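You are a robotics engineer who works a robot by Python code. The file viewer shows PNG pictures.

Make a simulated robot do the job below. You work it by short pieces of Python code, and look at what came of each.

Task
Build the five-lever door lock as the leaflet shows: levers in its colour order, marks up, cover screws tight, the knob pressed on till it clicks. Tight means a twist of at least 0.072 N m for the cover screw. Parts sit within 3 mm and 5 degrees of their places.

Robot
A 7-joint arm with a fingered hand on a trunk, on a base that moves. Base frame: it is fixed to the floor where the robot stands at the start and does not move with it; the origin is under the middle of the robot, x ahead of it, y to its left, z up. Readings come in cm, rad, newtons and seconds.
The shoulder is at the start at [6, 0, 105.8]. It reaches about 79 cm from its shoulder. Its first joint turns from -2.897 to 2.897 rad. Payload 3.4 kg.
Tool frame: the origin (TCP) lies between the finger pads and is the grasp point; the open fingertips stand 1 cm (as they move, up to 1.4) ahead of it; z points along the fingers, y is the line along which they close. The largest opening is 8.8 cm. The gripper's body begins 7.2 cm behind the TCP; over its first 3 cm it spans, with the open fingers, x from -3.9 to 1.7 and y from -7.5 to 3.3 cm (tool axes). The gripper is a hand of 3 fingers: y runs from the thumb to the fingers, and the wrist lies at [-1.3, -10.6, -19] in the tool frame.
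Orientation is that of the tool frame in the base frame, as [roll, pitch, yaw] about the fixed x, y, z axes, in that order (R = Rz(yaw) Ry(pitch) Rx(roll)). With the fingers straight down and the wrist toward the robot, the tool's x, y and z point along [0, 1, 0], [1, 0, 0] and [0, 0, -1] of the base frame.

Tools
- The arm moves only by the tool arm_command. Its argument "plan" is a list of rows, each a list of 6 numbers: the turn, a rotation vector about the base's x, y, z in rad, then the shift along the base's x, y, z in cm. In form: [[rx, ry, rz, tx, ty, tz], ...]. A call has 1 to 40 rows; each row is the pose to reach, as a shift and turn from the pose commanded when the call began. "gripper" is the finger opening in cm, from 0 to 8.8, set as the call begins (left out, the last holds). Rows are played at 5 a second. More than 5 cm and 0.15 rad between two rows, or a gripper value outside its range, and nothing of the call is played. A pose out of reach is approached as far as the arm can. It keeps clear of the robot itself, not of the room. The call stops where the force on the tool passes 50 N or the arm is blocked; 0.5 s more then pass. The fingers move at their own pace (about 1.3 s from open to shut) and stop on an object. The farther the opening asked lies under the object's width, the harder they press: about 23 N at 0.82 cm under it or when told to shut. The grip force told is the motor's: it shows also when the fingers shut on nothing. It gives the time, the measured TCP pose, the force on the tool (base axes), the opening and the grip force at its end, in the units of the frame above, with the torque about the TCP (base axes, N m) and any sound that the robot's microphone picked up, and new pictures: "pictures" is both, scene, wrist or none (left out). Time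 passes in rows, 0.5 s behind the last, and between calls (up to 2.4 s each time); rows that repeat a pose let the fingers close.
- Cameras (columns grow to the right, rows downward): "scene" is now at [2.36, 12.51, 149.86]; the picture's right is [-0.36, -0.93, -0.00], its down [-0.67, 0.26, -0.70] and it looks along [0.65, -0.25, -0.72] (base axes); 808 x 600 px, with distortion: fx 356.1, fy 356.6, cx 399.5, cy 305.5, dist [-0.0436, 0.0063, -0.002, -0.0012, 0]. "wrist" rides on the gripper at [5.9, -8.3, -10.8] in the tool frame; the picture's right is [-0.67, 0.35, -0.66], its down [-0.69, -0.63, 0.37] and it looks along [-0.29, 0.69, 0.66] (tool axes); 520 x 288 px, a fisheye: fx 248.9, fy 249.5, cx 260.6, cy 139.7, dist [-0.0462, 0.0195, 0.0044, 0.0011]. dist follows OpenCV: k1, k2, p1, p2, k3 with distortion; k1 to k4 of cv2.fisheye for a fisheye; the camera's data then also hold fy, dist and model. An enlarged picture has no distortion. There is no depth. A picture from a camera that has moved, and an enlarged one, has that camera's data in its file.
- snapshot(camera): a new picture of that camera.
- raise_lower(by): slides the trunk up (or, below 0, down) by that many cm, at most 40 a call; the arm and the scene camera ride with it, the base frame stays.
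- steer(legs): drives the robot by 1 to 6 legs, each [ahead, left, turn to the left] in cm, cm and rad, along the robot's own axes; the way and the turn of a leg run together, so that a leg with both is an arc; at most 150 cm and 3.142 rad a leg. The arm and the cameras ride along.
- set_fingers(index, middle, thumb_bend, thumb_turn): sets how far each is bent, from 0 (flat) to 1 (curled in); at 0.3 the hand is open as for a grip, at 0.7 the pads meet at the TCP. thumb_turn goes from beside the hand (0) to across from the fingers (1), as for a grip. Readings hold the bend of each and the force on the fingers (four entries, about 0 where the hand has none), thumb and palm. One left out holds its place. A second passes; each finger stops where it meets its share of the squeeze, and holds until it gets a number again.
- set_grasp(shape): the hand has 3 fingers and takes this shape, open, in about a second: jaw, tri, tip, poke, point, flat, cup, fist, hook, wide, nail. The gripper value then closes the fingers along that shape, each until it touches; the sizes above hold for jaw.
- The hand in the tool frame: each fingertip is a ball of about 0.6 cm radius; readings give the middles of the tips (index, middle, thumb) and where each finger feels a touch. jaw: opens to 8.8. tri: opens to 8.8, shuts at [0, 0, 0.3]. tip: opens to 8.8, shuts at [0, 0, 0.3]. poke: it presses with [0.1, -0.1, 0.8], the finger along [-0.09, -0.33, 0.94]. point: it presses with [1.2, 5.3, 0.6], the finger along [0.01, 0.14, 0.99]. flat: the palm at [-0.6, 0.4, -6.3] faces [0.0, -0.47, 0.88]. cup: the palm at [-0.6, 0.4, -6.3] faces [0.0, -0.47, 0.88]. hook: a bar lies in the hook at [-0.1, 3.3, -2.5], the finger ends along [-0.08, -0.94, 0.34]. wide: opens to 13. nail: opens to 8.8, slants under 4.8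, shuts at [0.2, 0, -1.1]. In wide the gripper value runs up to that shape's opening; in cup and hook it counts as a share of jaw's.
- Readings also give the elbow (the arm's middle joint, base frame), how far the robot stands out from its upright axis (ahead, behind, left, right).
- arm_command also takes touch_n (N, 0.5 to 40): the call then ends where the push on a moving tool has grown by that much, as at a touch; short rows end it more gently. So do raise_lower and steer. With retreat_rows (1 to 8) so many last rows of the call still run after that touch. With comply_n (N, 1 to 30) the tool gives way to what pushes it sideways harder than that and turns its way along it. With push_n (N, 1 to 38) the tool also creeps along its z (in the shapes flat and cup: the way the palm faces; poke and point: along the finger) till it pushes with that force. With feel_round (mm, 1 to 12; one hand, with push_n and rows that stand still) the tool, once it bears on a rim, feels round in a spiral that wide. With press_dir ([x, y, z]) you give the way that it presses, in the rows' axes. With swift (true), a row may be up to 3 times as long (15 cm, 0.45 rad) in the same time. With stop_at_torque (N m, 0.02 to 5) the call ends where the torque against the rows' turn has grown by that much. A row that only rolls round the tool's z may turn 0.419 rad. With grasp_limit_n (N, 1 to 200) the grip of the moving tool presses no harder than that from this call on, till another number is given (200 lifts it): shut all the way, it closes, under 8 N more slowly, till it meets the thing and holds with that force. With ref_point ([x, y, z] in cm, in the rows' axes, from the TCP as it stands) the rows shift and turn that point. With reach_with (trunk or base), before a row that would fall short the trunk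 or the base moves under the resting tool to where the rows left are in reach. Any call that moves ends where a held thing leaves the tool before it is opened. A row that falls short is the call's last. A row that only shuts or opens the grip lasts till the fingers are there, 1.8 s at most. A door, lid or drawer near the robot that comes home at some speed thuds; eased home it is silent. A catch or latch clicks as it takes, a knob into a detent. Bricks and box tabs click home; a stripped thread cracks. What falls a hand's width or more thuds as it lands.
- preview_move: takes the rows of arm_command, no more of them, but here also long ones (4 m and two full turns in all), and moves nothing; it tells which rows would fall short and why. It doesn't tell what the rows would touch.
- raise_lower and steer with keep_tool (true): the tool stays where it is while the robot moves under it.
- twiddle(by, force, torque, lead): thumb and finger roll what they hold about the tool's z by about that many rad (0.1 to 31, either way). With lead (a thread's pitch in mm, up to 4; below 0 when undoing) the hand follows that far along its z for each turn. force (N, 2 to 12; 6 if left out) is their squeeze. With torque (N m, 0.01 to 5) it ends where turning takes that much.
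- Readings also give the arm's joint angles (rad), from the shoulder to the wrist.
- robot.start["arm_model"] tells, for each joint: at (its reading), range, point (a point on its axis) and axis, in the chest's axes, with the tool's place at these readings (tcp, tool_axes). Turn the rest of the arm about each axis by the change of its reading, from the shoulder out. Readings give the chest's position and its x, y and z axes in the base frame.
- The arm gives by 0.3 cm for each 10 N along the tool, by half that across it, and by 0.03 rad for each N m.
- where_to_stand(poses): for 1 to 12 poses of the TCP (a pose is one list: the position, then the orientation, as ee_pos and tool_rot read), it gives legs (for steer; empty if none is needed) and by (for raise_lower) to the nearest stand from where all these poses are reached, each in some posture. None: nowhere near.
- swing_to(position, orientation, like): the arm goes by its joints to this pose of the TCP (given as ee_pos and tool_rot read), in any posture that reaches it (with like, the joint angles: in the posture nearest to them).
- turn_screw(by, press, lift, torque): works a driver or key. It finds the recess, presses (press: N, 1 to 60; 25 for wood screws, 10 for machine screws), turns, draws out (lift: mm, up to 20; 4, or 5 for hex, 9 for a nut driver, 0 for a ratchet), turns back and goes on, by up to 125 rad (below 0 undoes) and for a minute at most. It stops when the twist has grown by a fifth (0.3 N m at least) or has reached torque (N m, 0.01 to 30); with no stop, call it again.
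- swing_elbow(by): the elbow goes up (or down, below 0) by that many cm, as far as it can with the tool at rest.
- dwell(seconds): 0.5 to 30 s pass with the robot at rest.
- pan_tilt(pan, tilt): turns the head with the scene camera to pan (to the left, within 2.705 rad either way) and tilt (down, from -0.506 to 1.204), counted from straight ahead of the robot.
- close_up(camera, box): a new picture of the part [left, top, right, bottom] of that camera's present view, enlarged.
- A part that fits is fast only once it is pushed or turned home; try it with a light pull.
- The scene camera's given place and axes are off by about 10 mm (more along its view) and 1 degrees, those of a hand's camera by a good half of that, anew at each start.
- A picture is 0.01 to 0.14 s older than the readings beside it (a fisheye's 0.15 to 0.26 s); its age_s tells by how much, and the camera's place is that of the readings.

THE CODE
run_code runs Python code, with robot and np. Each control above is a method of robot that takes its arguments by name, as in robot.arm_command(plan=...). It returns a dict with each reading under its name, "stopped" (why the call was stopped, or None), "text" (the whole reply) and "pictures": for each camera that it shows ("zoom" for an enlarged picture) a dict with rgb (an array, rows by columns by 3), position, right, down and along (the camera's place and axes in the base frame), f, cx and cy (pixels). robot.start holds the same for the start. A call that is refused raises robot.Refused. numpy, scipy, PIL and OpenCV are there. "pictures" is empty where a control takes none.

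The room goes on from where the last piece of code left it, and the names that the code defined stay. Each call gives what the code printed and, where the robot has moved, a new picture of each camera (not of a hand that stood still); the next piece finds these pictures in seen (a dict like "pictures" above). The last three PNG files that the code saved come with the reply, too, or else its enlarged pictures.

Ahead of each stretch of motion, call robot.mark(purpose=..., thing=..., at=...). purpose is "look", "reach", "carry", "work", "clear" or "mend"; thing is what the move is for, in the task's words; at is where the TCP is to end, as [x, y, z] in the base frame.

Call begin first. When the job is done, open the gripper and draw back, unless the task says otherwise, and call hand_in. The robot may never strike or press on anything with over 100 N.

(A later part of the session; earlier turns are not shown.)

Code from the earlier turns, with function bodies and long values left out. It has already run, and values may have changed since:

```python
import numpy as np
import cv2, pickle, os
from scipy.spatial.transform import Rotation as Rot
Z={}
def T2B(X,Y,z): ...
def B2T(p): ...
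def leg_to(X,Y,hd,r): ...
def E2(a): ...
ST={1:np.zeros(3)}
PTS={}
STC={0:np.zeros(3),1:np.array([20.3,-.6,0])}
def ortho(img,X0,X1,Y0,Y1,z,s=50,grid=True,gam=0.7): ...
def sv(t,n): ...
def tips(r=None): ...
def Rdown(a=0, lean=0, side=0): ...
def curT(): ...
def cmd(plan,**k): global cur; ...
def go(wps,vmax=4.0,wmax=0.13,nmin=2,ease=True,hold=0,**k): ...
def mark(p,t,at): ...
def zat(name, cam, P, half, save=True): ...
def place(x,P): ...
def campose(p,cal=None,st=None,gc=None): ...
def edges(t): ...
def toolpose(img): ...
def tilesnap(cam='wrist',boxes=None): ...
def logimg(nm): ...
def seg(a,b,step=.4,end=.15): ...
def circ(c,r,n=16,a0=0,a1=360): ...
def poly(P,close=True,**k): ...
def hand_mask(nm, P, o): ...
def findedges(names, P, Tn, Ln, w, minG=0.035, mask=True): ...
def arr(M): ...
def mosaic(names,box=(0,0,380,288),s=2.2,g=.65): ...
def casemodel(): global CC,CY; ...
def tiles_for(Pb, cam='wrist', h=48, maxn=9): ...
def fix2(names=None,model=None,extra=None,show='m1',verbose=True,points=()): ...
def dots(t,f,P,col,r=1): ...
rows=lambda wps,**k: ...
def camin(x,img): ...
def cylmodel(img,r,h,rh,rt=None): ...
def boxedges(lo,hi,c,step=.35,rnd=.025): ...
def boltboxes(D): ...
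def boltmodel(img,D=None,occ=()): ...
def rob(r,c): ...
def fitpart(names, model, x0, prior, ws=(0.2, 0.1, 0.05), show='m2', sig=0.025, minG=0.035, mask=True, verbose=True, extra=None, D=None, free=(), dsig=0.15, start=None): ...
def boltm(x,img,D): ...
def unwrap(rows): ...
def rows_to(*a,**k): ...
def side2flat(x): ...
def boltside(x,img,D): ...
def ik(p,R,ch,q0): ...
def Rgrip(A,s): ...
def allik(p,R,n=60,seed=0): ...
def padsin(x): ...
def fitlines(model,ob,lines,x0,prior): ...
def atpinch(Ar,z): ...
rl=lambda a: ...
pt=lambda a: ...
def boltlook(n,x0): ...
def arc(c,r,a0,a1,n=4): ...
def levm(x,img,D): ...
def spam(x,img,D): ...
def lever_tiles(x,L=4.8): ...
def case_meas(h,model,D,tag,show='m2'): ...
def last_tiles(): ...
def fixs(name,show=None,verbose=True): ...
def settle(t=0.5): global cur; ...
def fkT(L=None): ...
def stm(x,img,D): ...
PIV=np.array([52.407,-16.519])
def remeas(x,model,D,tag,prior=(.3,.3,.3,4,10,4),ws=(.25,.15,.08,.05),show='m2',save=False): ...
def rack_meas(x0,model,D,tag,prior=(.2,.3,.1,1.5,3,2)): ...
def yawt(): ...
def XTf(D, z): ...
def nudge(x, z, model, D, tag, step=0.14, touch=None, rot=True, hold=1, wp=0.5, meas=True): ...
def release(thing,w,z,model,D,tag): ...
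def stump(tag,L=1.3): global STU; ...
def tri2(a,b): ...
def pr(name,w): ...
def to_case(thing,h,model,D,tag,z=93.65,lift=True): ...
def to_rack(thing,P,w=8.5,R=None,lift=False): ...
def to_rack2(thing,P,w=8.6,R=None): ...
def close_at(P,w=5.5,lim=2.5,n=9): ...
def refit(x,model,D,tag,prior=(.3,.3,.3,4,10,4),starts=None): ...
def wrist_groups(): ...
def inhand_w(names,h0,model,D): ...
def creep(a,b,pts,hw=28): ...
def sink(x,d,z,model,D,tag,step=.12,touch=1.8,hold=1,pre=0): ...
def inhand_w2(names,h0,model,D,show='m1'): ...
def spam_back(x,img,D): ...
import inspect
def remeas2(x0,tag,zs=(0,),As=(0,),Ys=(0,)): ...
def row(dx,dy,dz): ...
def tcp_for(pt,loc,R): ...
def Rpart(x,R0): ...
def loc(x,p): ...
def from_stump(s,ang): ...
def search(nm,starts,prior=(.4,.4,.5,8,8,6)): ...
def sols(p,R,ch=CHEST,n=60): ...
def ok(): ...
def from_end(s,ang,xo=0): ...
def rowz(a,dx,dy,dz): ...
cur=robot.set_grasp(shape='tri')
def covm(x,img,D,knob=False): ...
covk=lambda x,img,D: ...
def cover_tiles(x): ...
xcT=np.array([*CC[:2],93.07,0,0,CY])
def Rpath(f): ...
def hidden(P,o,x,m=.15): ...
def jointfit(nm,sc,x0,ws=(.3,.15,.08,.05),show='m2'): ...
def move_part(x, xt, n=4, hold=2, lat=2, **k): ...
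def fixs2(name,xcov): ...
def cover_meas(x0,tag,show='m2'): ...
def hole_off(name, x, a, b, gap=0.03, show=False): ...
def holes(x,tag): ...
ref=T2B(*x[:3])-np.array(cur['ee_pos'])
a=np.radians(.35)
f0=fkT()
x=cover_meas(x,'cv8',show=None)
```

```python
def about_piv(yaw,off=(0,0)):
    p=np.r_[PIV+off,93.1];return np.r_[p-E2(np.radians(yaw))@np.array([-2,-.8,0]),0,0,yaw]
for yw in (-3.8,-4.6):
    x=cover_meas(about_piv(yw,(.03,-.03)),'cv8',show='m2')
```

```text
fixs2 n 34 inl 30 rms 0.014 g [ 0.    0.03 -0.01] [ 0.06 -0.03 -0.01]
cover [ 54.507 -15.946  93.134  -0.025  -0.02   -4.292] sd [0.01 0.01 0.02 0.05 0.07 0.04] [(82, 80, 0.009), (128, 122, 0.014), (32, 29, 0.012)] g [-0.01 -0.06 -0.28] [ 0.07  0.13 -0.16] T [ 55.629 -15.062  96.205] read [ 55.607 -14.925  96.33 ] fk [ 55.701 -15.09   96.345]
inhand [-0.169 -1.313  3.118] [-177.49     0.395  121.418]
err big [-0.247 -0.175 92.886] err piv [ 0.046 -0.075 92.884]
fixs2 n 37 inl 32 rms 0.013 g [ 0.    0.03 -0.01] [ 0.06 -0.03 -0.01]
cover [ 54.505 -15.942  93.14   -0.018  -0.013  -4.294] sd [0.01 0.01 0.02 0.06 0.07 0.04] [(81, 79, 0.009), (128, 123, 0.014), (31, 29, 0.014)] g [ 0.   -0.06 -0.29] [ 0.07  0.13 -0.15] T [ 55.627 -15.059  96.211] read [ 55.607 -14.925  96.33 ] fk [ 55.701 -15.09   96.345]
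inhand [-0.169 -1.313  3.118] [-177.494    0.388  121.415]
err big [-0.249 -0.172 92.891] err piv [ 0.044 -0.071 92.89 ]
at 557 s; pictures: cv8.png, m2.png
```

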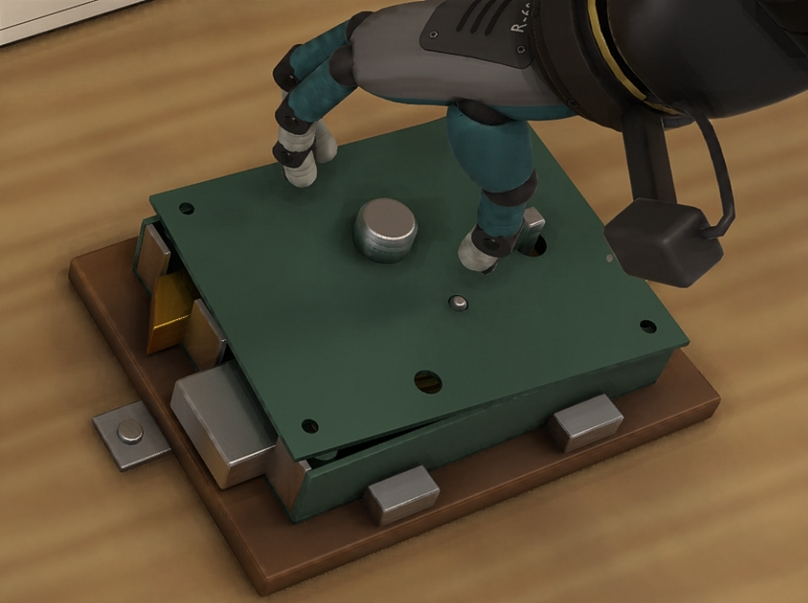

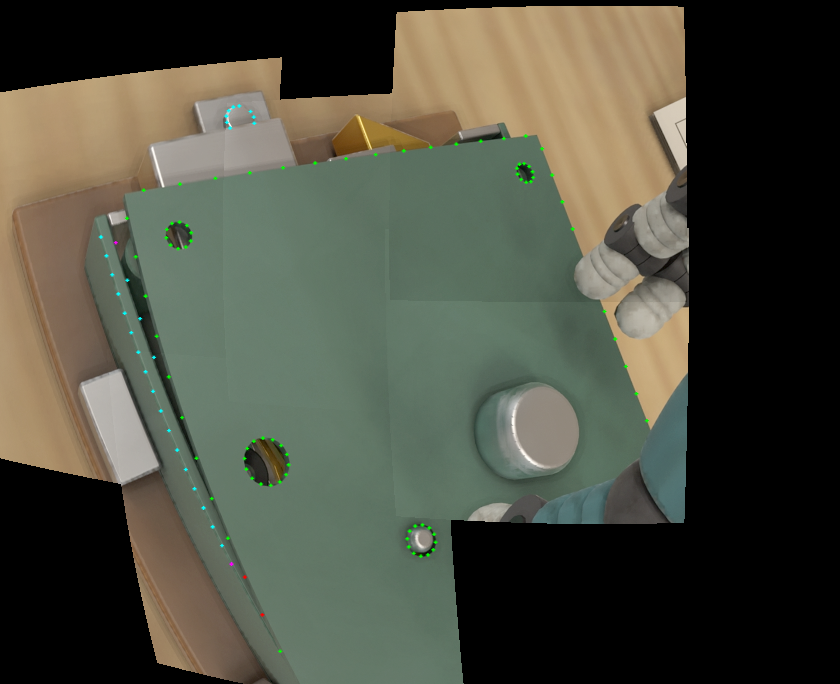

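```python
Rp=Rdown(27,-10);IL=np.array(cur['fingertips'][0])
S=place(x,np.array([6+.55+.3,7.0,0]));S[2]=93.08
Pp=tcp_for(S,IL,Rp);print(S,Pp,'thumb',Pp+B2T(Rp@np.array(cur['fingertips'][2])))
mark('mend','cover',Pp+[-.9,.7,0])
go([(Pp+[0,0,2.3],Rp),(Pp,Rp)],vmax=1.6,hold=2,touch_n=4);ok()
x=cover_meas(x,'cv9',show=None)
def vis_tool():
    L=last_tiles();L=[n for n in L if n[0]=='t' and n[1].isdigit() and '_' in n and n.split('_')[1].isdigit()];m=max(int(k[1:].split('_')[0]) for k in L)
    e,R=toolpose('t%d_0'%m)
    if 'raw' not in cur: cur['raw']=(list(cur['ee_pos']),list(cur['tool_rot']))
    cur['ee_pos']=list(e);cur['tool_rot']=list(Rot.from_matrix(R).as_euler('xyz'))
vis_tool();print('index',B2T(tips()[0]),loc(x,B2T(tips()[0])))
```

```text
[61.86  -9.475 93.08 ] [ 59.322 -11.632  93.936] thumb [ 56.127 -13.215  94.331]
t 560.2 T [ 59.397 -11.767  94.05 ] yaw 27.18 tilt [-8.78 -4.44] F [ 0.2 -1.3  0.2] w 5.6 g 0.0 stop None
   q [-1.6, -0.613, -2.21, 1.934, -0.063, 0.641, -1.178] elbow [ 29.   -6.4 131.2] chest z 111.03 tips [[0.77, 3.34, 0.28], [-0.71, 3.31, 0.29], [0.04, -3.58, 0.23]] ff [0.0, 0.1, 0.0, 0.0, 0.1, 0.0]
    mean force: [-0.12, 0.14, -0.62] | joints allow a turn about the tool's z of: [0.524, -2.443]
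fixs2 n 38 inl 36 rms 0.014 g [ 0.01  0.03 -0.01] [ 0.06 -0.02 -0.02]
cover [ 54.527 -15.945  93.109  -0.066  -0.074  -4.28 ] sd [0.01 0.01 0.01 0.05 0.07 0.04] [(58, 58, 0.008), (136, 130, 0.013), (32, 31, 0.016)] g [-0.07  0.03  0.03] [-0.07  0.05  0.16] T [ 59.371 -11.722  94.137] read [ 59.397 -11.767  94.05 ] fk [ 59.384 -11.715  93.968]
inhand [-1.549 -5.964  2.094] [-174.837    8.597  121.816]
err big [-0.226 -0.175 92.864] err piv [ 0.066 -0.075 92.857]
index [61.904 -9.558 93.282] [6.88  6.92  0.173]
at 560 s; pictures: scene, wrist, cv9.png
```

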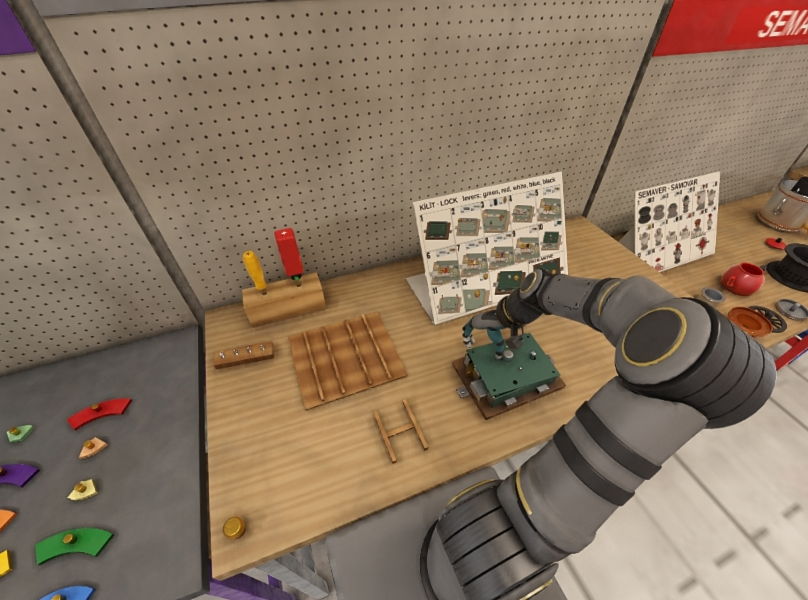

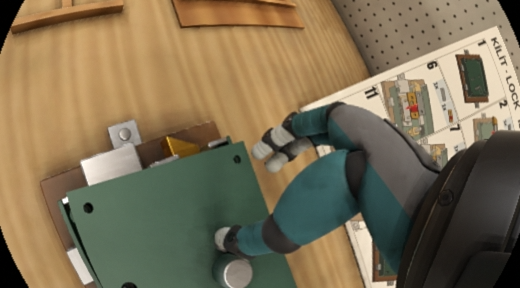

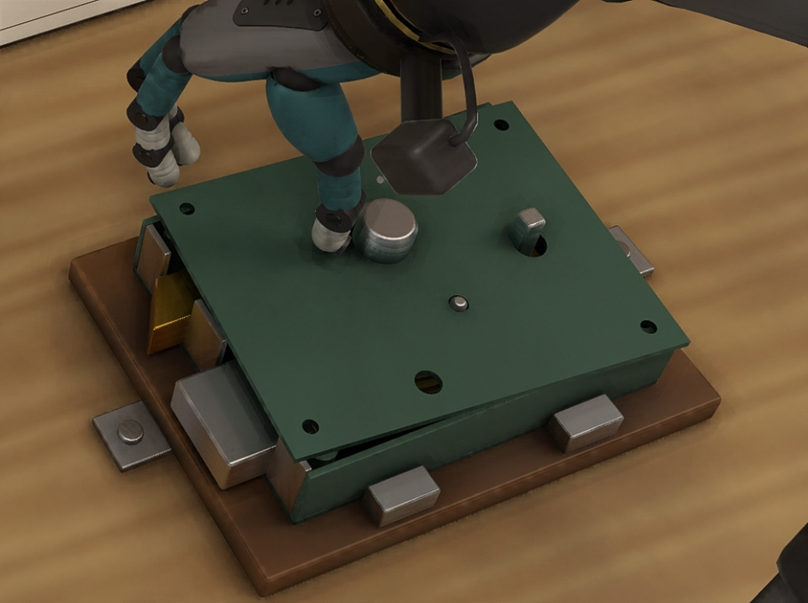

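```python
plan=[row(-.1,0,-.2),row(-.33,.02,-.22)]+[row(-.33-.67*f,.02+.68*f,-.22) for f in np.arange(.15,.91,.15)]
cmd(plan+[plan[-1]]*2,touch_n=6)
x=cover_meas(about_piv(-1.2,(-.03,-.03)),'cv10',show=None);vis_tool();print('index',B2T(tips()[0]),loc(x,B2T(tips()[0])))
```

```text
t 562.5 T [ 58.329 -11.06   93.55 ] yaw 27.06 tilt [-8.74 -4.4 ] F [ 1.4  1.2 -0.5] w 5.61 g 0.1 stop None
   q [-1.562, -0.592, -2.187, 1.988, -0.052, 0.614, -1.19] elbow [ 28.6  -5.8 131.6] chest z 111.03 tips [[0.59, 3.48, 0.29], [-0.71, 3.31, 0.29], [0.04, -3.58, 0.23]] ff [0.7, 0.0, 0.0, 0.1, 0.1, 0.0]
    mean force: [0.95, 0.17, -0.41] | touch: [[0.8, 3.27, 0.29], -, -] | joints allow a turn about the tool's z of: [0.698, -2.618]
fixs2 n 20 inl 18 rms 0.013 g [ 0.01  0.03 -0.02] [ 0.05 -0.01 -0.01]
cover [ 54.465 -15.93   93.085  -0.111  -0.084  -3.693] sd [0.01 0.01 0.01 0.05 0.07 0.04] [(58, 57, 0.006), (131, 126, 0.013), (29, 28, 0.013)] g [0.06 0.   0.02] [-0.03  0.   -0.09] T [ 58.477 -11.099  93.63 ] read [ 58.329 -11.06   93.55 ] fk [ 58.495 -11.06   93.689]
inhand [-2.474 -5.592  1.529] [-175.026    8.613  121.18 ]
err big [-0.239 -0.168 92.844] err piv [ 0.011 -0.081 92.834]
index [61.215 -9.035 92.745] [ 6.291  7.317 -0.335]
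at 562 s; pictures: scene, wrist, cv10.png
```

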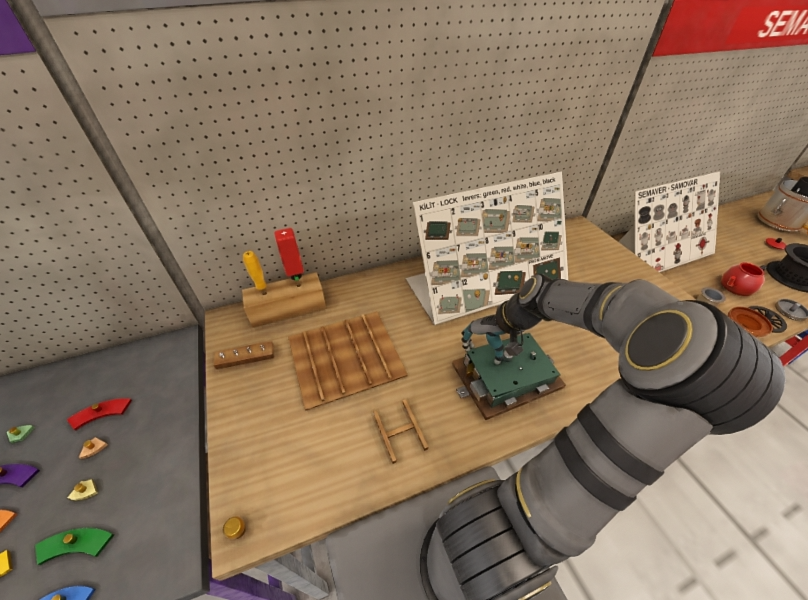

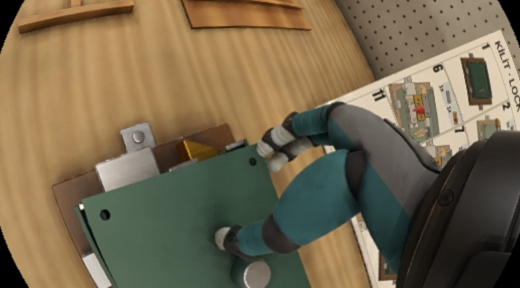

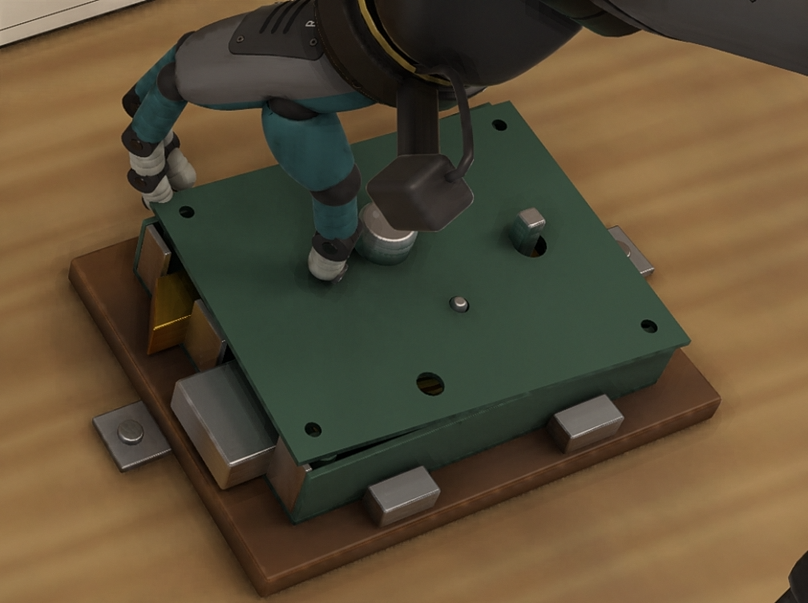

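```python
plan=[row(-.5*f,.42*f,.22*min(1,f*3)) for f in np.arange(.15,1.06,.15)]
cmd(plan+[plan[-1]]*2,touch_n=6)
x=cover_meas(about_piv(-1.2,(-.05,-.05)),'cv11',show=None);vis_tool();print('index',B2T(tips()[0]),loc(x,B2T(tips()[0])))
```

```text
t 564.6 T [ 58.009 -10.593  93.94 ] yaw 27.06 tilt [-8.74 -4.4 ] F [1.3 0.8 0.9] w 5.71 g 0.0 stop None
   q [-1.55, -0.557, -2.187, 2.018, -0.003, 0.611, -1.227] elbow [ 28.2  -5.4 132.3] chest z 111.06 tips [[0.59, 3.48, 0.29], [-0.71, 3.31, 0.29], [0.04, -3.58, 0.23]] ff [2.1, 0.0, 0.0, 0.0, 0.0, 0.1]
    mean force: [2.21, 0.0, 0.99] | touch: [[0.8, 3.31, 0.41], -, -] | joints allow a turn about the tool's z of: [0.698, -2.618]
fixs2 n 20 inl 20 rms 0.015 g [ 0.01  0.03 -0.02] [ 0.04 -0.02 -0.01]
cover [ 54.331 -15.829  93.104  -0.076   0.078  -0.99 ] sd [0.01 0.01 0.02 0.05 0.07 0.04] [(59, 59, 0.008), (128, 123, 0.011), (14, 13, 0.008)] g [ 0.02 -0.05 -0.05] [-0.01  0.12 -0.04] T [ 57.931 -10.631  93.919] read [ 58.009 -10.593  93.94 ] fk [ 57.955 -10.582  93.914]
inhand [-2.99  -5.347  1.766] [-175.403    8.77   118.441]
err big [-0.148 -0.095 92.861] err piv [-0.09  -0.076 92.858]
index [60.668 -8.567 93.03 ] [ 6.211  7.371 -0.056]
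at 565 s; pictures: scene, wrist, cv11.png
```

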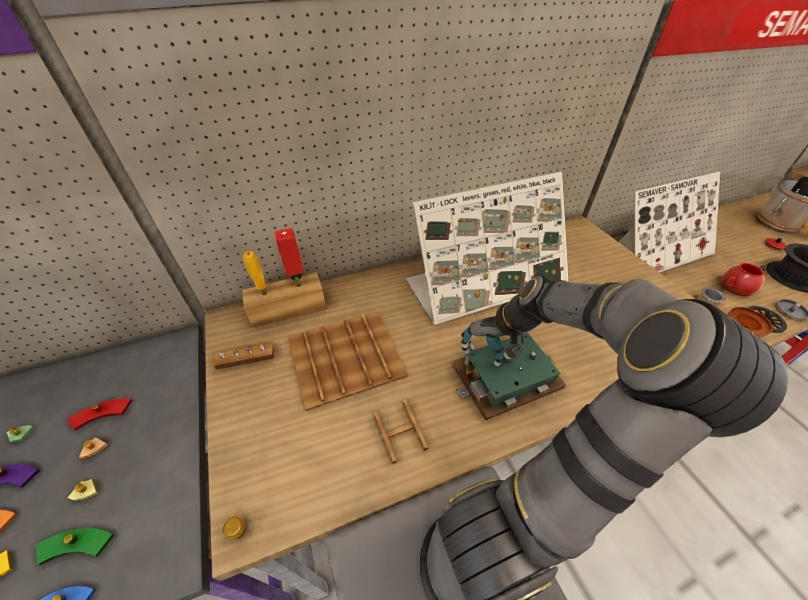

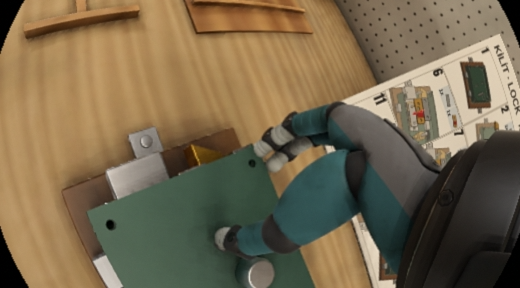

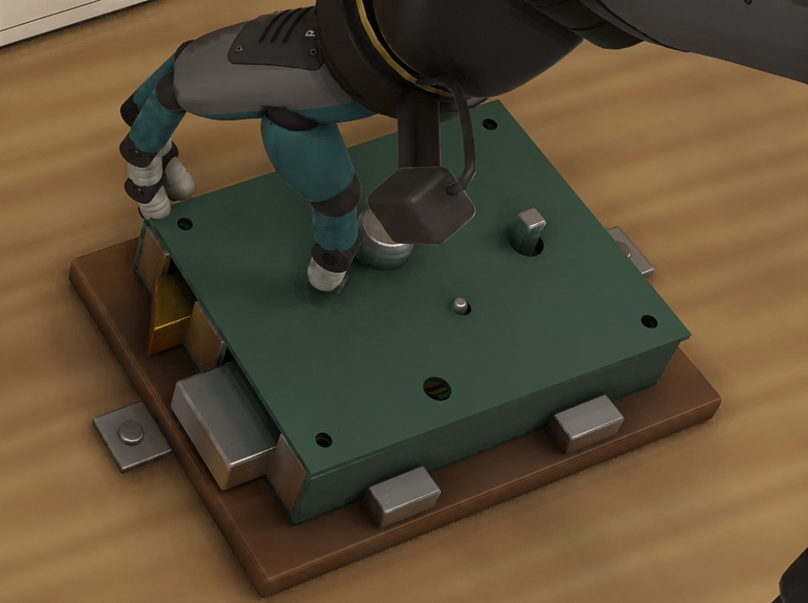

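```python
Rp=Rdown(35,4);TL=np.array(cur['fingertips'][2])
S=place(x,np.array([5.3-.2,-8-.55-.3,0]));S[2]=92.95
Pp=tcp_for(S,TL,Rp);print(S,Pp,'index',Pp+B2T(Rp@np.array(cur['fingertips'][0])),'middle',Pp+B2T(Rp@np.array(cur['fingertips'][1])))
mark('mend','cover',Pp+[.4,.7,0])
c=curT()
go([(c+[.45,0,.3],None),(c+[.9,-.8,2.8],Rdown(28,-6)),(Pp+[0,0,3.2],Rp),(Pp,Rp)],vmax=2.2,hold=2,touch_n=5);ok()
x=cover_meas(x,'cv12',show=None);vis_tool();print('thumb',B2T(tips()[2]),loc(x,B2T(tips()[2])))
```

```text
[ 59.277 -24.766  92.95 ] [ 62.212 -22.76   93.429] index [ 64.734 -20.274  93.383] middle [ 65.341 -21.436  93.371]
t 572.4 T [ 62.18  -22.679  93.35 ] yaw 34.74 tilt [2.99 2.28] F [ 0.6  0.1 -0.6] w 5.58 g 0.0 stop None
   q [-1.6, -1.059, -2.218, 1.347, -0.068, 0.983, -1.538] elbow [ 29.3 -13.6 122.4] chest z 111.05 tips [[0.71, 3.27, 0.29], [-0.71, 3.31, 0.29], [0.04, -3.58, 0.23]] ff [0.0, 0.0, 0.0, 0.0, 0.0, 0.0]
    mean force: [0.1, -0.26, 0.25] | joints allow a turn about the tool's z of: [1.047, -0.873]
fixs2 n 19 inl 19 rms 0.012 g [ 0.01  0.03 -0.02] [ 0.04 -0.01 -0.01]
numpy/_core/_methods.py:222: RuntimeWarning: Degrees of freedom <= 0 for slice
  ret = _var(a, axis=axis, dtype=dtype, out=out, ddof=ddof,
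numpy/_core/_methods.py:180: RuntimeWarning: invalid value encountered in divide
  arrmean = um.true_divide(arrmean, div, out=arrmean,
numpy/_core/_methods.py:214: RuntimeWarning: invalid value encountered in scalar divide
  ret = ret.dtype.type(ret / rcount)
cover [ 54.335 -15.806  93.079  -0.111   0.037   0.124] sd [0.02 0.02 0.04 0.06 0.07 0.04] [(138, 138, 0.007), (127, 125, 0.011), (0, 0, nan)] g [ 0.11 -0.05 -0.02] [0.05 0.15 0.09] T [ 62.158 -22.782  93.442] read [ 62.18  -22.679  93.35 ] fk [ 62.192 -22.738  93.373]
inhand [10.195 -2.452  0.23 ] [177.547  -3.102 124.799]
err big [-0.051 -0.08  92.838] err piv [-0.07  -0.092 92.832]
thumb [ 59.216 -24.781  92.972] [ 4.862 -8.986 -0.121]
at 572 s; pictures: scene, wrist, cv12.png
```

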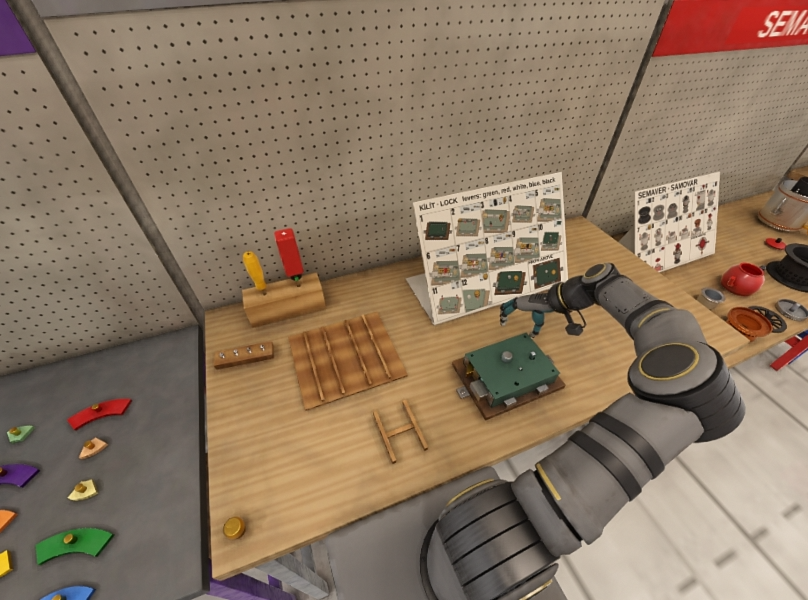

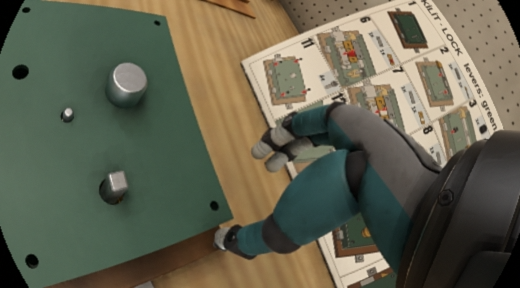

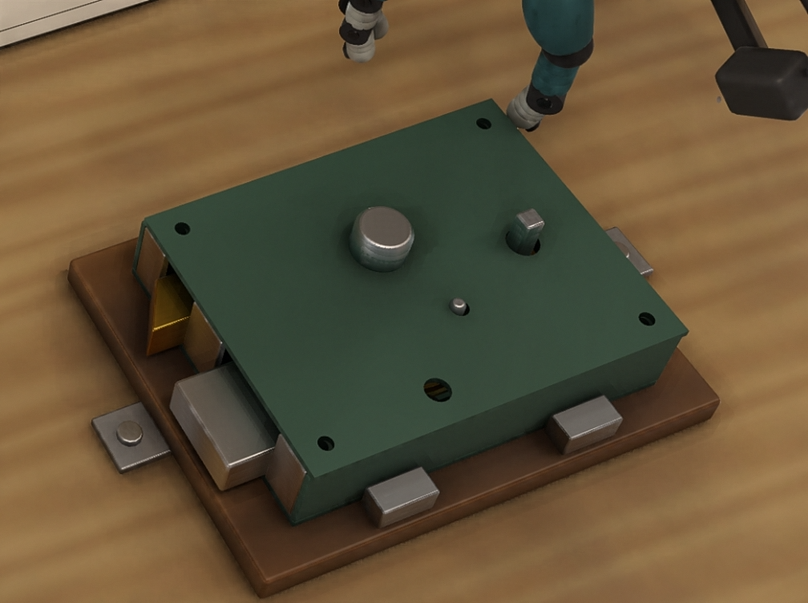

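```python
def holes(x,tag,L):
    out=[]
    for k,cam in L:
        a,b=dict(FL=(-5,6.9),BL=(5,6.9),BR=(5,-6.9),FR=(-5,-6.9))[k]
        zat(tag+k+cam,cam,place(x,np.array([a,b,0.])),9 if cam=='wrist' else 10,save=False);t=hole_off(tag+k+cam,x,a,b);cv2.putText(t,k+' '+cam,(5,290),cv2.FONT_HERSHEY_SIMPLEX,.6,(0,0,255),1);out.append(t)
    sv(np.vstack([np.hstack(out[:len(out)//2]),np.hstack(out[len(out)//2:])]),'o1')
holes(x,'h9',[(k,c) for c in('scene','wrist') for k in('FL','BL','BR','FR')])
```

```text
at 572 s; pictures: o1.png
```

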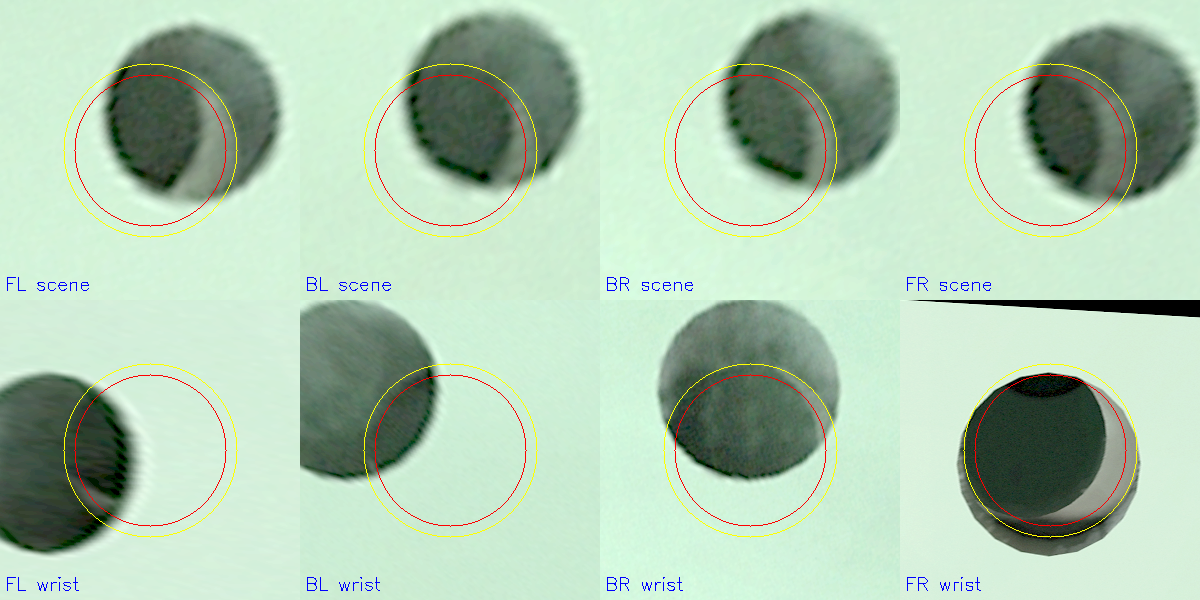

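```python
zat('sc1','scene',[81.6,38.1,90.3],34)
zat('sc2','scene',[93.7,24,100],60)
print({k:B2T(PTS[k]).round(2) for k in ('scr1','scr4','hole_r','hole_y','redtop','yeltop','cknob')})
print([ (k,Z[k]['cam'],Z[k]['stand']) for k in Z if Z[k]['stand']<2 and not k.startswith(('t','r'))])
```

```text
{'scr1': array([82.16, 42.59, 90.58]), 'scr4': array([81.03, 33.67, 90.58]), 'hole_r': array([93.69, 21.86, 94.98]), 'hole_y': array([93.83, 30.34, 94.98]), 'redtop': array([ 93.86,  21.98, 110.52]), 'yeltop': array([ 93.52,  30.6 , 107.54]), 'cknob': array([50.  , 10.88, 90.9 ])}
[('w_case', 'wrist', 0), ('w_cov', 'wrist', 0), ('s_case', 'scene', 0), ('s_cov', 'scene', 0), ('under', 'scene', 0), ('wbase', 'wrist', 0), ('s_drv', 'scene', 0), ('wplate', 'wrist', 0), ('s1_case', 'scene', 1), ('w1_case', 'wrist', 1), ('s1_latch', 'scene', 1), ('s1_rack', 'scene', 1), ('s1_cov', 'scene', 1), ('s1_bolt', 'scene', 1), ('w1_rack', 'wrist', 1), ('w1_cov', 'wrist', 1), ('w1_latch', 'wrist', 1), ('s1_foll', 'scene', 1), ('s1_drv', 'scene', 1), ('w1_bolt', 'wrist', 1), ('s1_knob', 'scene', 1), ('s1_scr', 'scene', 1), ('s1_hand', 'scene', 1), ('w1_hand', 'wrist', 1), ('s1_leaf', 'scene', 1), ('lf3', 'scene', 1), ('lf4', 'scene', 1), ('lf5', 'scene', 1), ('s2_hand', 'scene', 1), ('w2_latch', 'wrist', 1), ('w2_case', 'wrist', 1), ('w2_tab', 'wrist', 1), ('w2_head', 'wrist', 1), ('w2_tips', 'wrist', 1), ('s2_tips', 'scene', 1), ('w3', 'wrist', 1), ('w4', 'wrist', 1), ('s4', 'scene', 1), ('w5', 'wrist', 1), ('s5', 'scene', 1), ('w5a', 'wrist', 1), ('w5b', 'wrist', 1), ('w5c', 'wrist', 1), ('w6c', 'wrist', 1), ('w6b', 'wrist', 1), ('w7', 'wrist', 1), ('s7', 'scene', 1), ('w7c', 'wrist', 1), ('w7b', 'wrist', 1), ('s7c', 'scene', 1), ('w7a', 'wrist', 1), ('w7d', 'wrist', 1), ('w7e', 'wrist', 1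), ('w8c', 'wrist', 1), ('w8b', 'wrist', 1), ('w8a', 'wrist', 1), ('w8d', 'wrist', 1), ('w8e', 'wrist', 1), ('s8c', 'scene', 1), ('w9', 'wrist', 1), ('s9', 'scene', 1), ('w9c', 'wrist', 1), ('w9b', 'wrist', 1), ('w9a', 'wrist', 1), ('w9d', 'wrist', 1), ('w9e', 'wrist', 1), ('s9c', 'scene', 1), ('w10', 'wrist', 1), ('s10', 'scene', 1), ('w10c', 'wrist', 1), ('w10b', 'wrist', 1), ('w10a', 'wrist', 1), ('w10d', 'wrist', 1), ('w10e', 'wrist', 1), ('s10c', 'scene', 1), ('w11c', 'wrist', 1), ('w11b', 'wrist', 1), ('s11c', 'scene', 1), ('w12', 'wrist', 1), ('s12', 'scene', 1), ('w12b', 'wrist', 1), ('w12c', 'wrist', 1), ('w12a', 'wrist', 1), ('w12e', 'wrist', 1), ('s13', 'scene', 1), ('s13c', 'scene', 1), ('w13', 'wrist', 1), ('w14', 'wrist', 1), ('w15', 'wrist', 1), ('s15', 'scene', 1), ('w16', 'wrist', 1), ('s16', 'scene', 1), ('w16z', 'wrist', 1), ('w17', 'wrist', 1), ('w18', 'wrist', 1), ('w18b', 'wrist', 1), ('w19', 'wrist', 1), ('w19b', 'wrist', 1), ('w20', 'wrist', 1), ('s21c', 'scene', 1), ('w21', 'wrist', 1), ('s21', 'scene', 1), ('w22', 'wrist', 1), ('w23', 'wrist', 1), ('s23', 'scene', 1), ('s24c', 'scene', 1), ('w24', 'wrist', 1), ('w25', 'wrist', 1), ('w26', 'wrist', 1), ('w27', 'wrist', 1), ('w28', 'wrist', 1), ('s28', 'scene', 1), ('w29', 'wrist', 1), ('w30', 'wrist', 1), ('s30', 'scene', 1), ('w31', 'wrist', 1), ('s31', 'scene', 1)]
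at 572 s; pictures: sc1.png, sc2.png
```

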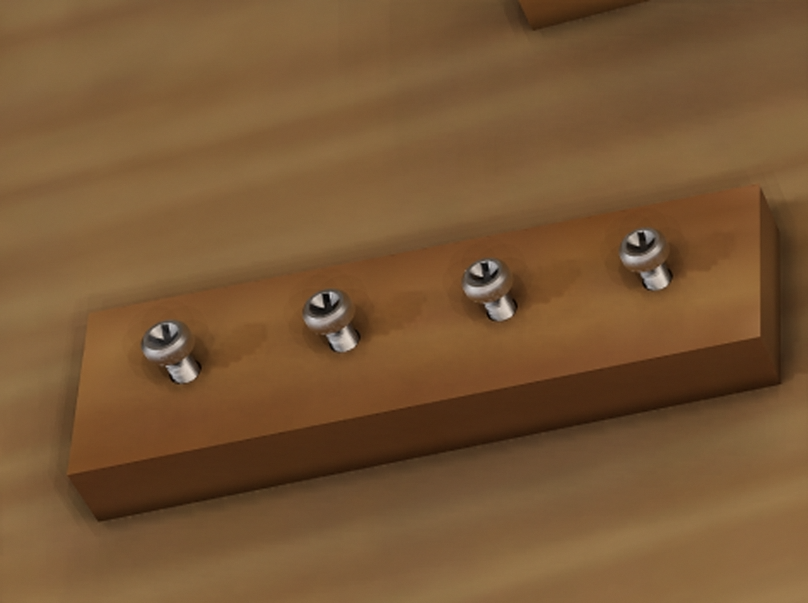

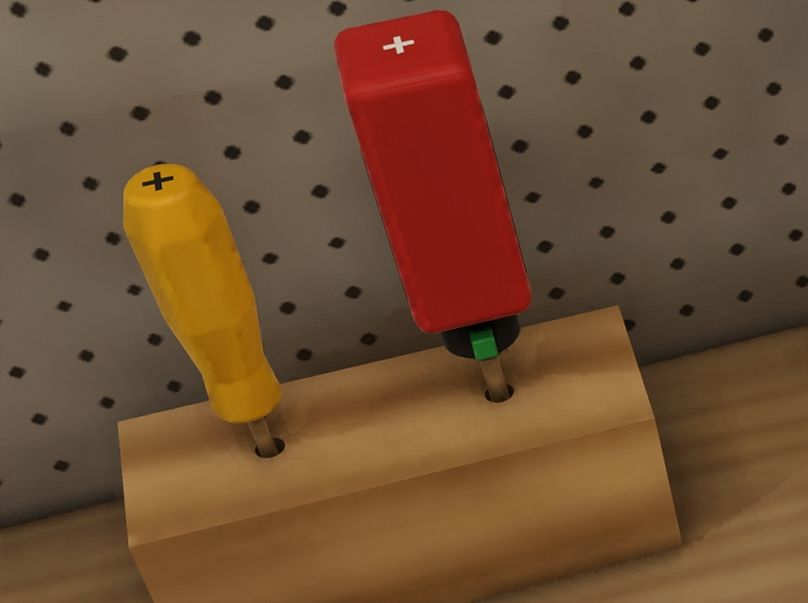

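```python
Rp=Rdown(15,11);TL=np.array(cur['fingertips'][2])
S=np.array([48.95,-24.62,92.82]);Pp=tcp_for(S,TL,Rp);print(Pp,'index',Pp+B2T(Rp@np.array(cur['fingertips'][0])),'middle',Pp+B2T(Rp@np.array(cur['fingertips'][1])))
mark('mend','cover',Pp+[.4,.6,0])
go([(tcp_for([58.2,-25.6,93.3],TL,Rdown(22,11)),Rdown(22,11)),(tcp_for([51,-25.6,93.2],TL,Rp),Rp),(Pp,Rp)],vmax=2.2,hold=2,touch_n=5);ok()
x=cover_meas(x,'cv13',show=None);vis_tool();print('thumb',B2T(tips()[2]),loc(x,B2T(tips()[2])),fkT())
```

```text
[ 52.312 -23.76   93.729] index [ 55.283 -22.23   94.068] middle [ 55.688 -23.591  94.076]
t 577.6 T [ 52.367 -24.011  93.76 ] yaw 14.97 tilt [10.9   2.57] F [ 1.3  0.3 -0.7] w 5.58 g 0.1 stop None
   q [-1.082, -0.941, -2.086, 1.806, 0.091, 0.702, -1.609] elbow [ 18.3 -10.8 125. ] chest z 110.98 tips [[0.71, 3.27, 0.29], [-0.71, 3.31, 0.29], [0.04, -3.58, 0.23]] ff [0.0, 0.1, 0.0, 0.0, 0.0, 0.0]
    mean force: [-0.07, 0.44, -0.11] | joints allow a turn about the tool's z of: [6.283, -2.443]
fixs2 n 20 inl 19 rms 0.014 g [ 0.01  0.03 -0.02] [ 0.04 -0.01 -0.01]
cover [ 54.309 -15.779  93.118  -0.058   0.028   0.145] sd [0.02 0.02 0.04 0.06 0.07 0.04] [(127, 126, 0.01), (125, 122, 0.01), (0, 0, nan)] g [ 0.06  0.05 -0.02] [ 0.08 -0.13  0.01] T [ 52.496 -23.995  93.756] read [ 52.367 -24.011  93.76 ] fk [ 52.387 -23.87   93.898]
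inhand [7.469 3.687 1.346] [177.285 -10.936 105.147]
err big [-0.075 -0.053 92.873] err piv [-0.096 -0.066 92.87 ]
thumb [ 49.138 -24.859  92.833] [-5.193 -9.066 -0.297] [ 52.387 -23.87   93.898]
at 578 s; pictures: scene, wrist, cv13.png
```

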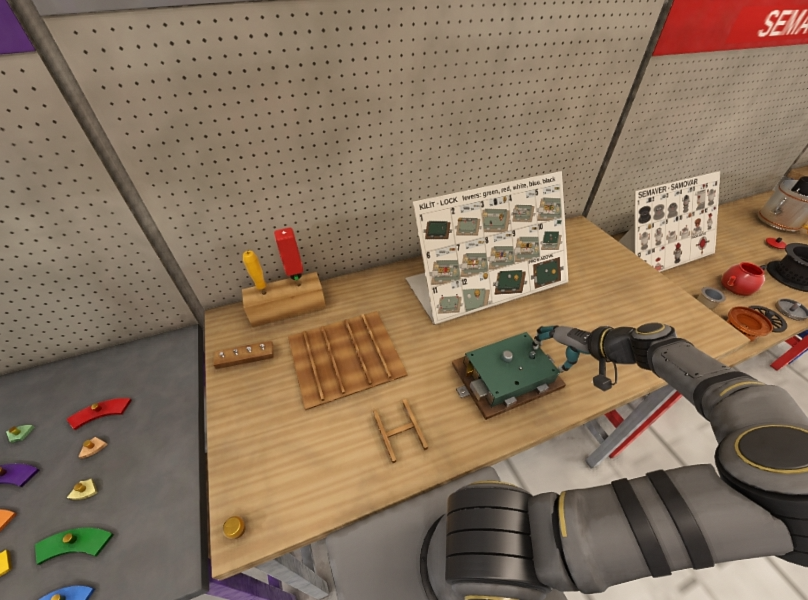

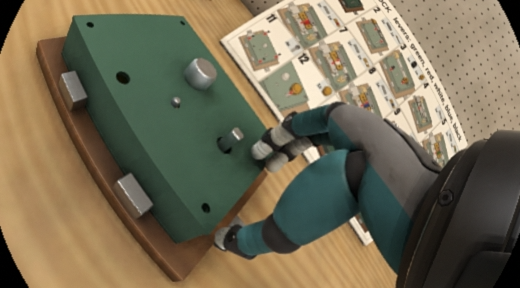

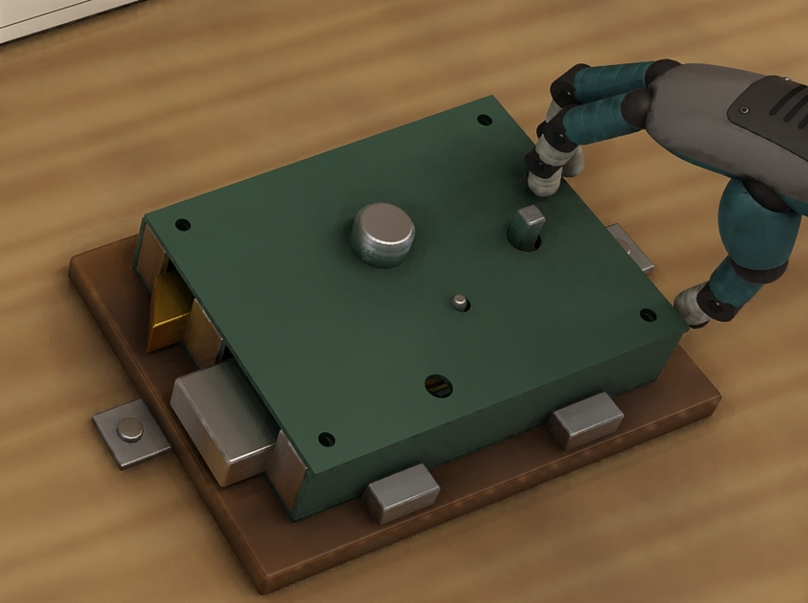

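```python
plan=[row(-.1,.25,-.03),row(-.1,.48,-.03)]+[row(-.1+.6*s,.48+.8*s,-.03) for s in (.08,.16,.24,.32,.4)]
cmd(plan+[plan[-1]]*4,touch_n=2.5)
x=cover_meas(x,'cv14',show=None);vis_tool();print('thumb',B2T(tips()[2]),loc(x,B2T(tips()[2])),fkT())
holes(x,'h10',[(k,c) for c in('scene','wrist') for k in('FL','BL','BR','FR')])
```

```text
t 580.4 T [ 52.516 -22.935  93.78 ] yaw 15.20 tilt [10.78  2.58] F [ 1.3 -2.6  0.7] w 5.65 g 0.1 stop None
   q [-1.072, -0.932, -2.075, 1.841, 0.094, 0.681, -1.607] elbow [ 17.9 -10.4 125.3] chest z 110.98 tips [[0.71, 3.27, 0.29], [-0.71, 3.31, 0.29], [-0.02, -3.41, 0.23]] ff [0.0, 0.1, 0.0, 0.0, 2.1, 0.0]
    mean force: [-0.42, -1.98, 0.26] | touch: [-, -, [0.19, -3.6, 0.4]] | joints allow a turn about the tool's z of: [6.283, -2.443]
fixs2 n 20 inl 19 rms 0.013 g [ 0.01  0.03 -0.02] [ 0.04 -0.01 -0.01]
cover [ 54.341 -15.751  93.095  -0.065   0.021   0.055] sd [0.02 0.02 0.04 0.06 0.07 0.04] [(118, 116, 0.01), (128, 125, 0.011), (0, 0, nan)] g [ 0.03 -0.05 -0.01] [-0.08  0.04  0.03] T [ 52.477 -23.072  93.639] read [ 52.516 -22.935  93.78 ] fk [ 52.558 -22.998  93.832]
inhand [6.582 3.542 1.227] [177.219 -10.874 105.375]
err big [-0.051 -0.025 92.85 ] err piv [-0.065 -0.034 92.846]
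thumb [ 49.297 -23.957  92.752] [-5.052 -8.201 -0.354] [ 52.558 -22.998  93.832]
at 580 s; pictures: scene, wrist, cv14.png, o1.png
```

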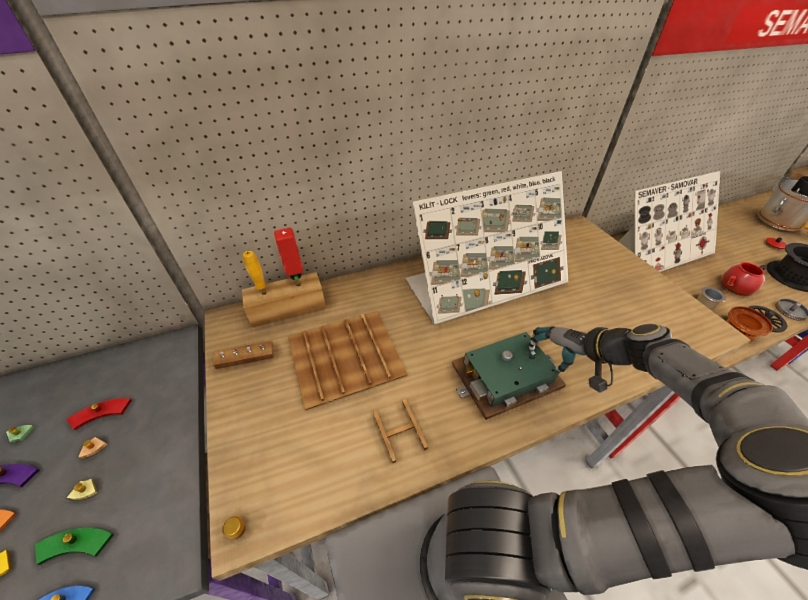

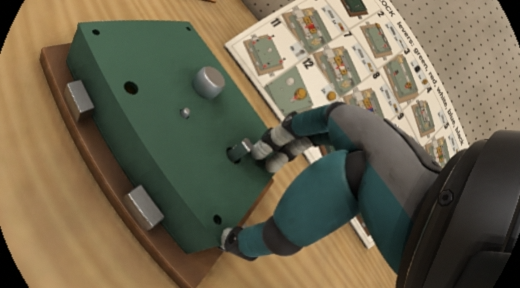

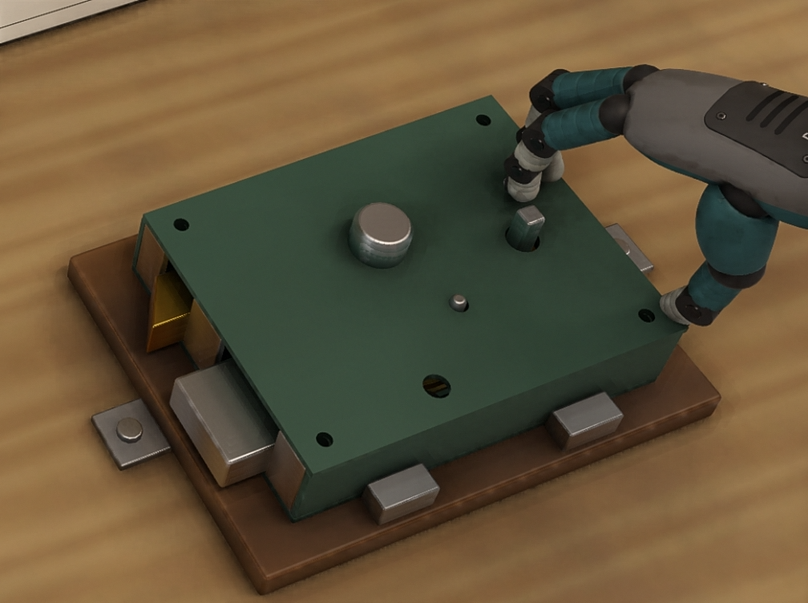

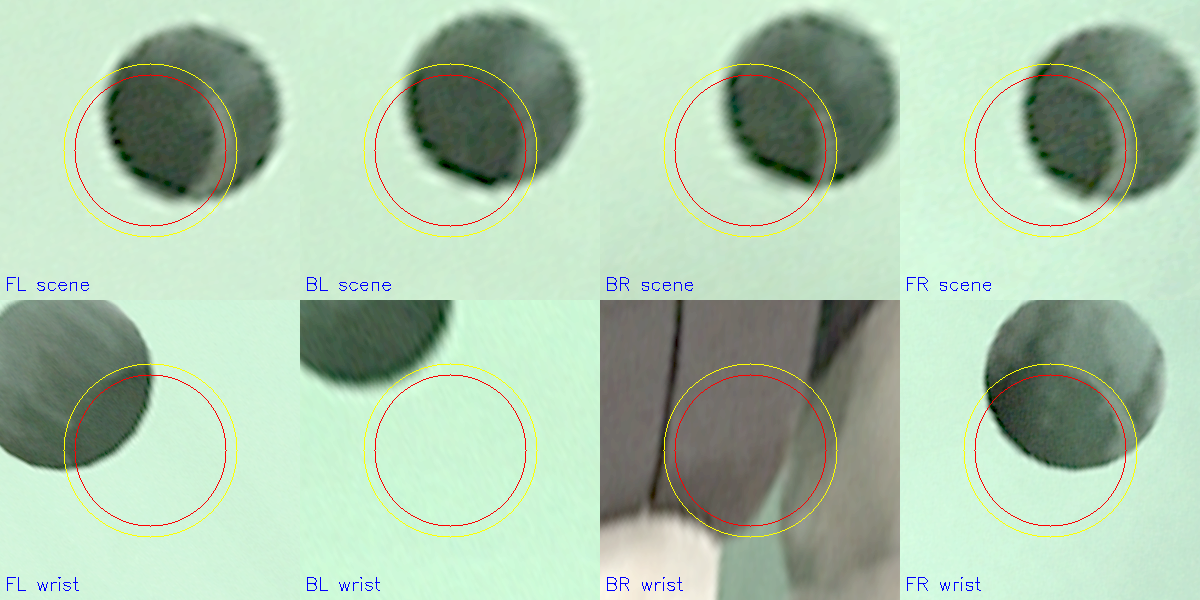

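```python
mark('clear','cover',[55,-22,104])
c=curT()
go([(c+[-.1,-.8,.4],None),(c+[0,-.8,3.5],None),(np.array([57,-17,104.]),Rdown(10,3))],vmax=3);ok()
x=cover_meas(x,'cv15',show=None);xcov=x.copy()
holes(x,'h11',[(k,c) for c in('scene','wrist') for k in('FL','BL','BR','FR')])
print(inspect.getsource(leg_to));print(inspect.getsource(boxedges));print(ST,STC)
def pose6(P,R): return [float(v) for v in np.r_[T2B(*P),Rot.from_matrix(R).as_euler('xyz')]]
r=robot.where_to_stand(poses=[pose6([93.8,21.9,105],Rdown(0)),pose6([93,21.9,112],Rdown(0,3)),pose6([82.2,42.6,110],Rdown(15)),pose6([49.4,-8.8,111],Rdown(0)),pose6([49.4,-22.6,111],Rdown(0))]);print(r['text'])
```

```text
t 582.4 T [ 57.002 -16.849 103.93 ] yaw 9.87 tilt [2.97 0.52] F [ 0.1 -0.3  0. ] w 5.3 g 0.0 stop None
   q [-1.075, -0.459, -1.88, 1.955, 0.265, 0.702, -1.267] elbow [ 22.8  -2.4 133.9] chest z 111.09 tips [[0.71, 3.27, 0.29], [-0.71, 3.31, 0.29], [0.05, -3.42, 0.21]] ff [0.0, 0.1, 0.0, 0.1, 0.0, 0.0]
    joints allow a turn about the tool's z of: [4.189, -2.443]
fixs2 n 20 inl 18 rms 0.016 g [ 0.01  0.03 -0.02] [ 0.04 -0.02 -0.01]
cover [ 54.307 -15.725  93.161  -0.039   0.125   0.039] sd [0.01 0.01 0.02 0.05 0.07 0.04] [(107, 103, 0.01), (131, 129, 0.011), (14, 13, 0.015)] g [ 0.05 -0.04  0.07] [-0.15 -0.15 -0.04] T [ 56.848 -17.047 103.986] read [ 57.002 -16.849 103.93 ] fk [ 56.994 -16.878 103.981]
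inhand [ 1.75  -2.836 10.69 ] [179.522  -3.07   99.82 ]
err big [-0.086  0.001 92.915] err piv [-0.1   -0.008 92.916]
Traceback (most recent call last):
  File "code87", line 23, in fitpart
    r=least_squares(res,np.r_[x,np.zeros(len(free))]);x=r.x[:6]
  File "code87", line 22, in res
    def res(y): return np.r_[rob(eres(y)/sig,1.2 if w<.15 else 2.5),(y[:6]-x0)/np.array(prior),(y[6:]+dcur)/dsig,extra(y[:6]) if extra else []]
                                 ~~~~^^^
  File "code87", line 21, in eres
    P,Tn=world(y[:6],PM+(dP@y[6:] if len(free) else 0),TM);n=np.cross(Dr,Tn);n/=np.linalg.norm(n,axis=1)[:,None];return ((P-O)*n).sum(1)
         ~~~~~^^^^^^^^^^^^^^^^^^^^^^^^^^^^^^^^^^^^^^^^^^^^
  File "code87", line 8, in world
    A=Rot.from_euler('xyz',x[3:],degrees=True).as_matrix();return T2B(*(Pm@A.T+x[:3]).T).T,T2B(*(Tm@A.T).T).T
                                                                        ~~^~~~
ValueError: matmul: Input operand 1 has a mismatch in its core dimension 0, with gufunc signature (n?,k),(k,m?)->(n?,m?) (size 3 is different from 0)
at 582 s; pictures: scene, wrist, cv15.png
```

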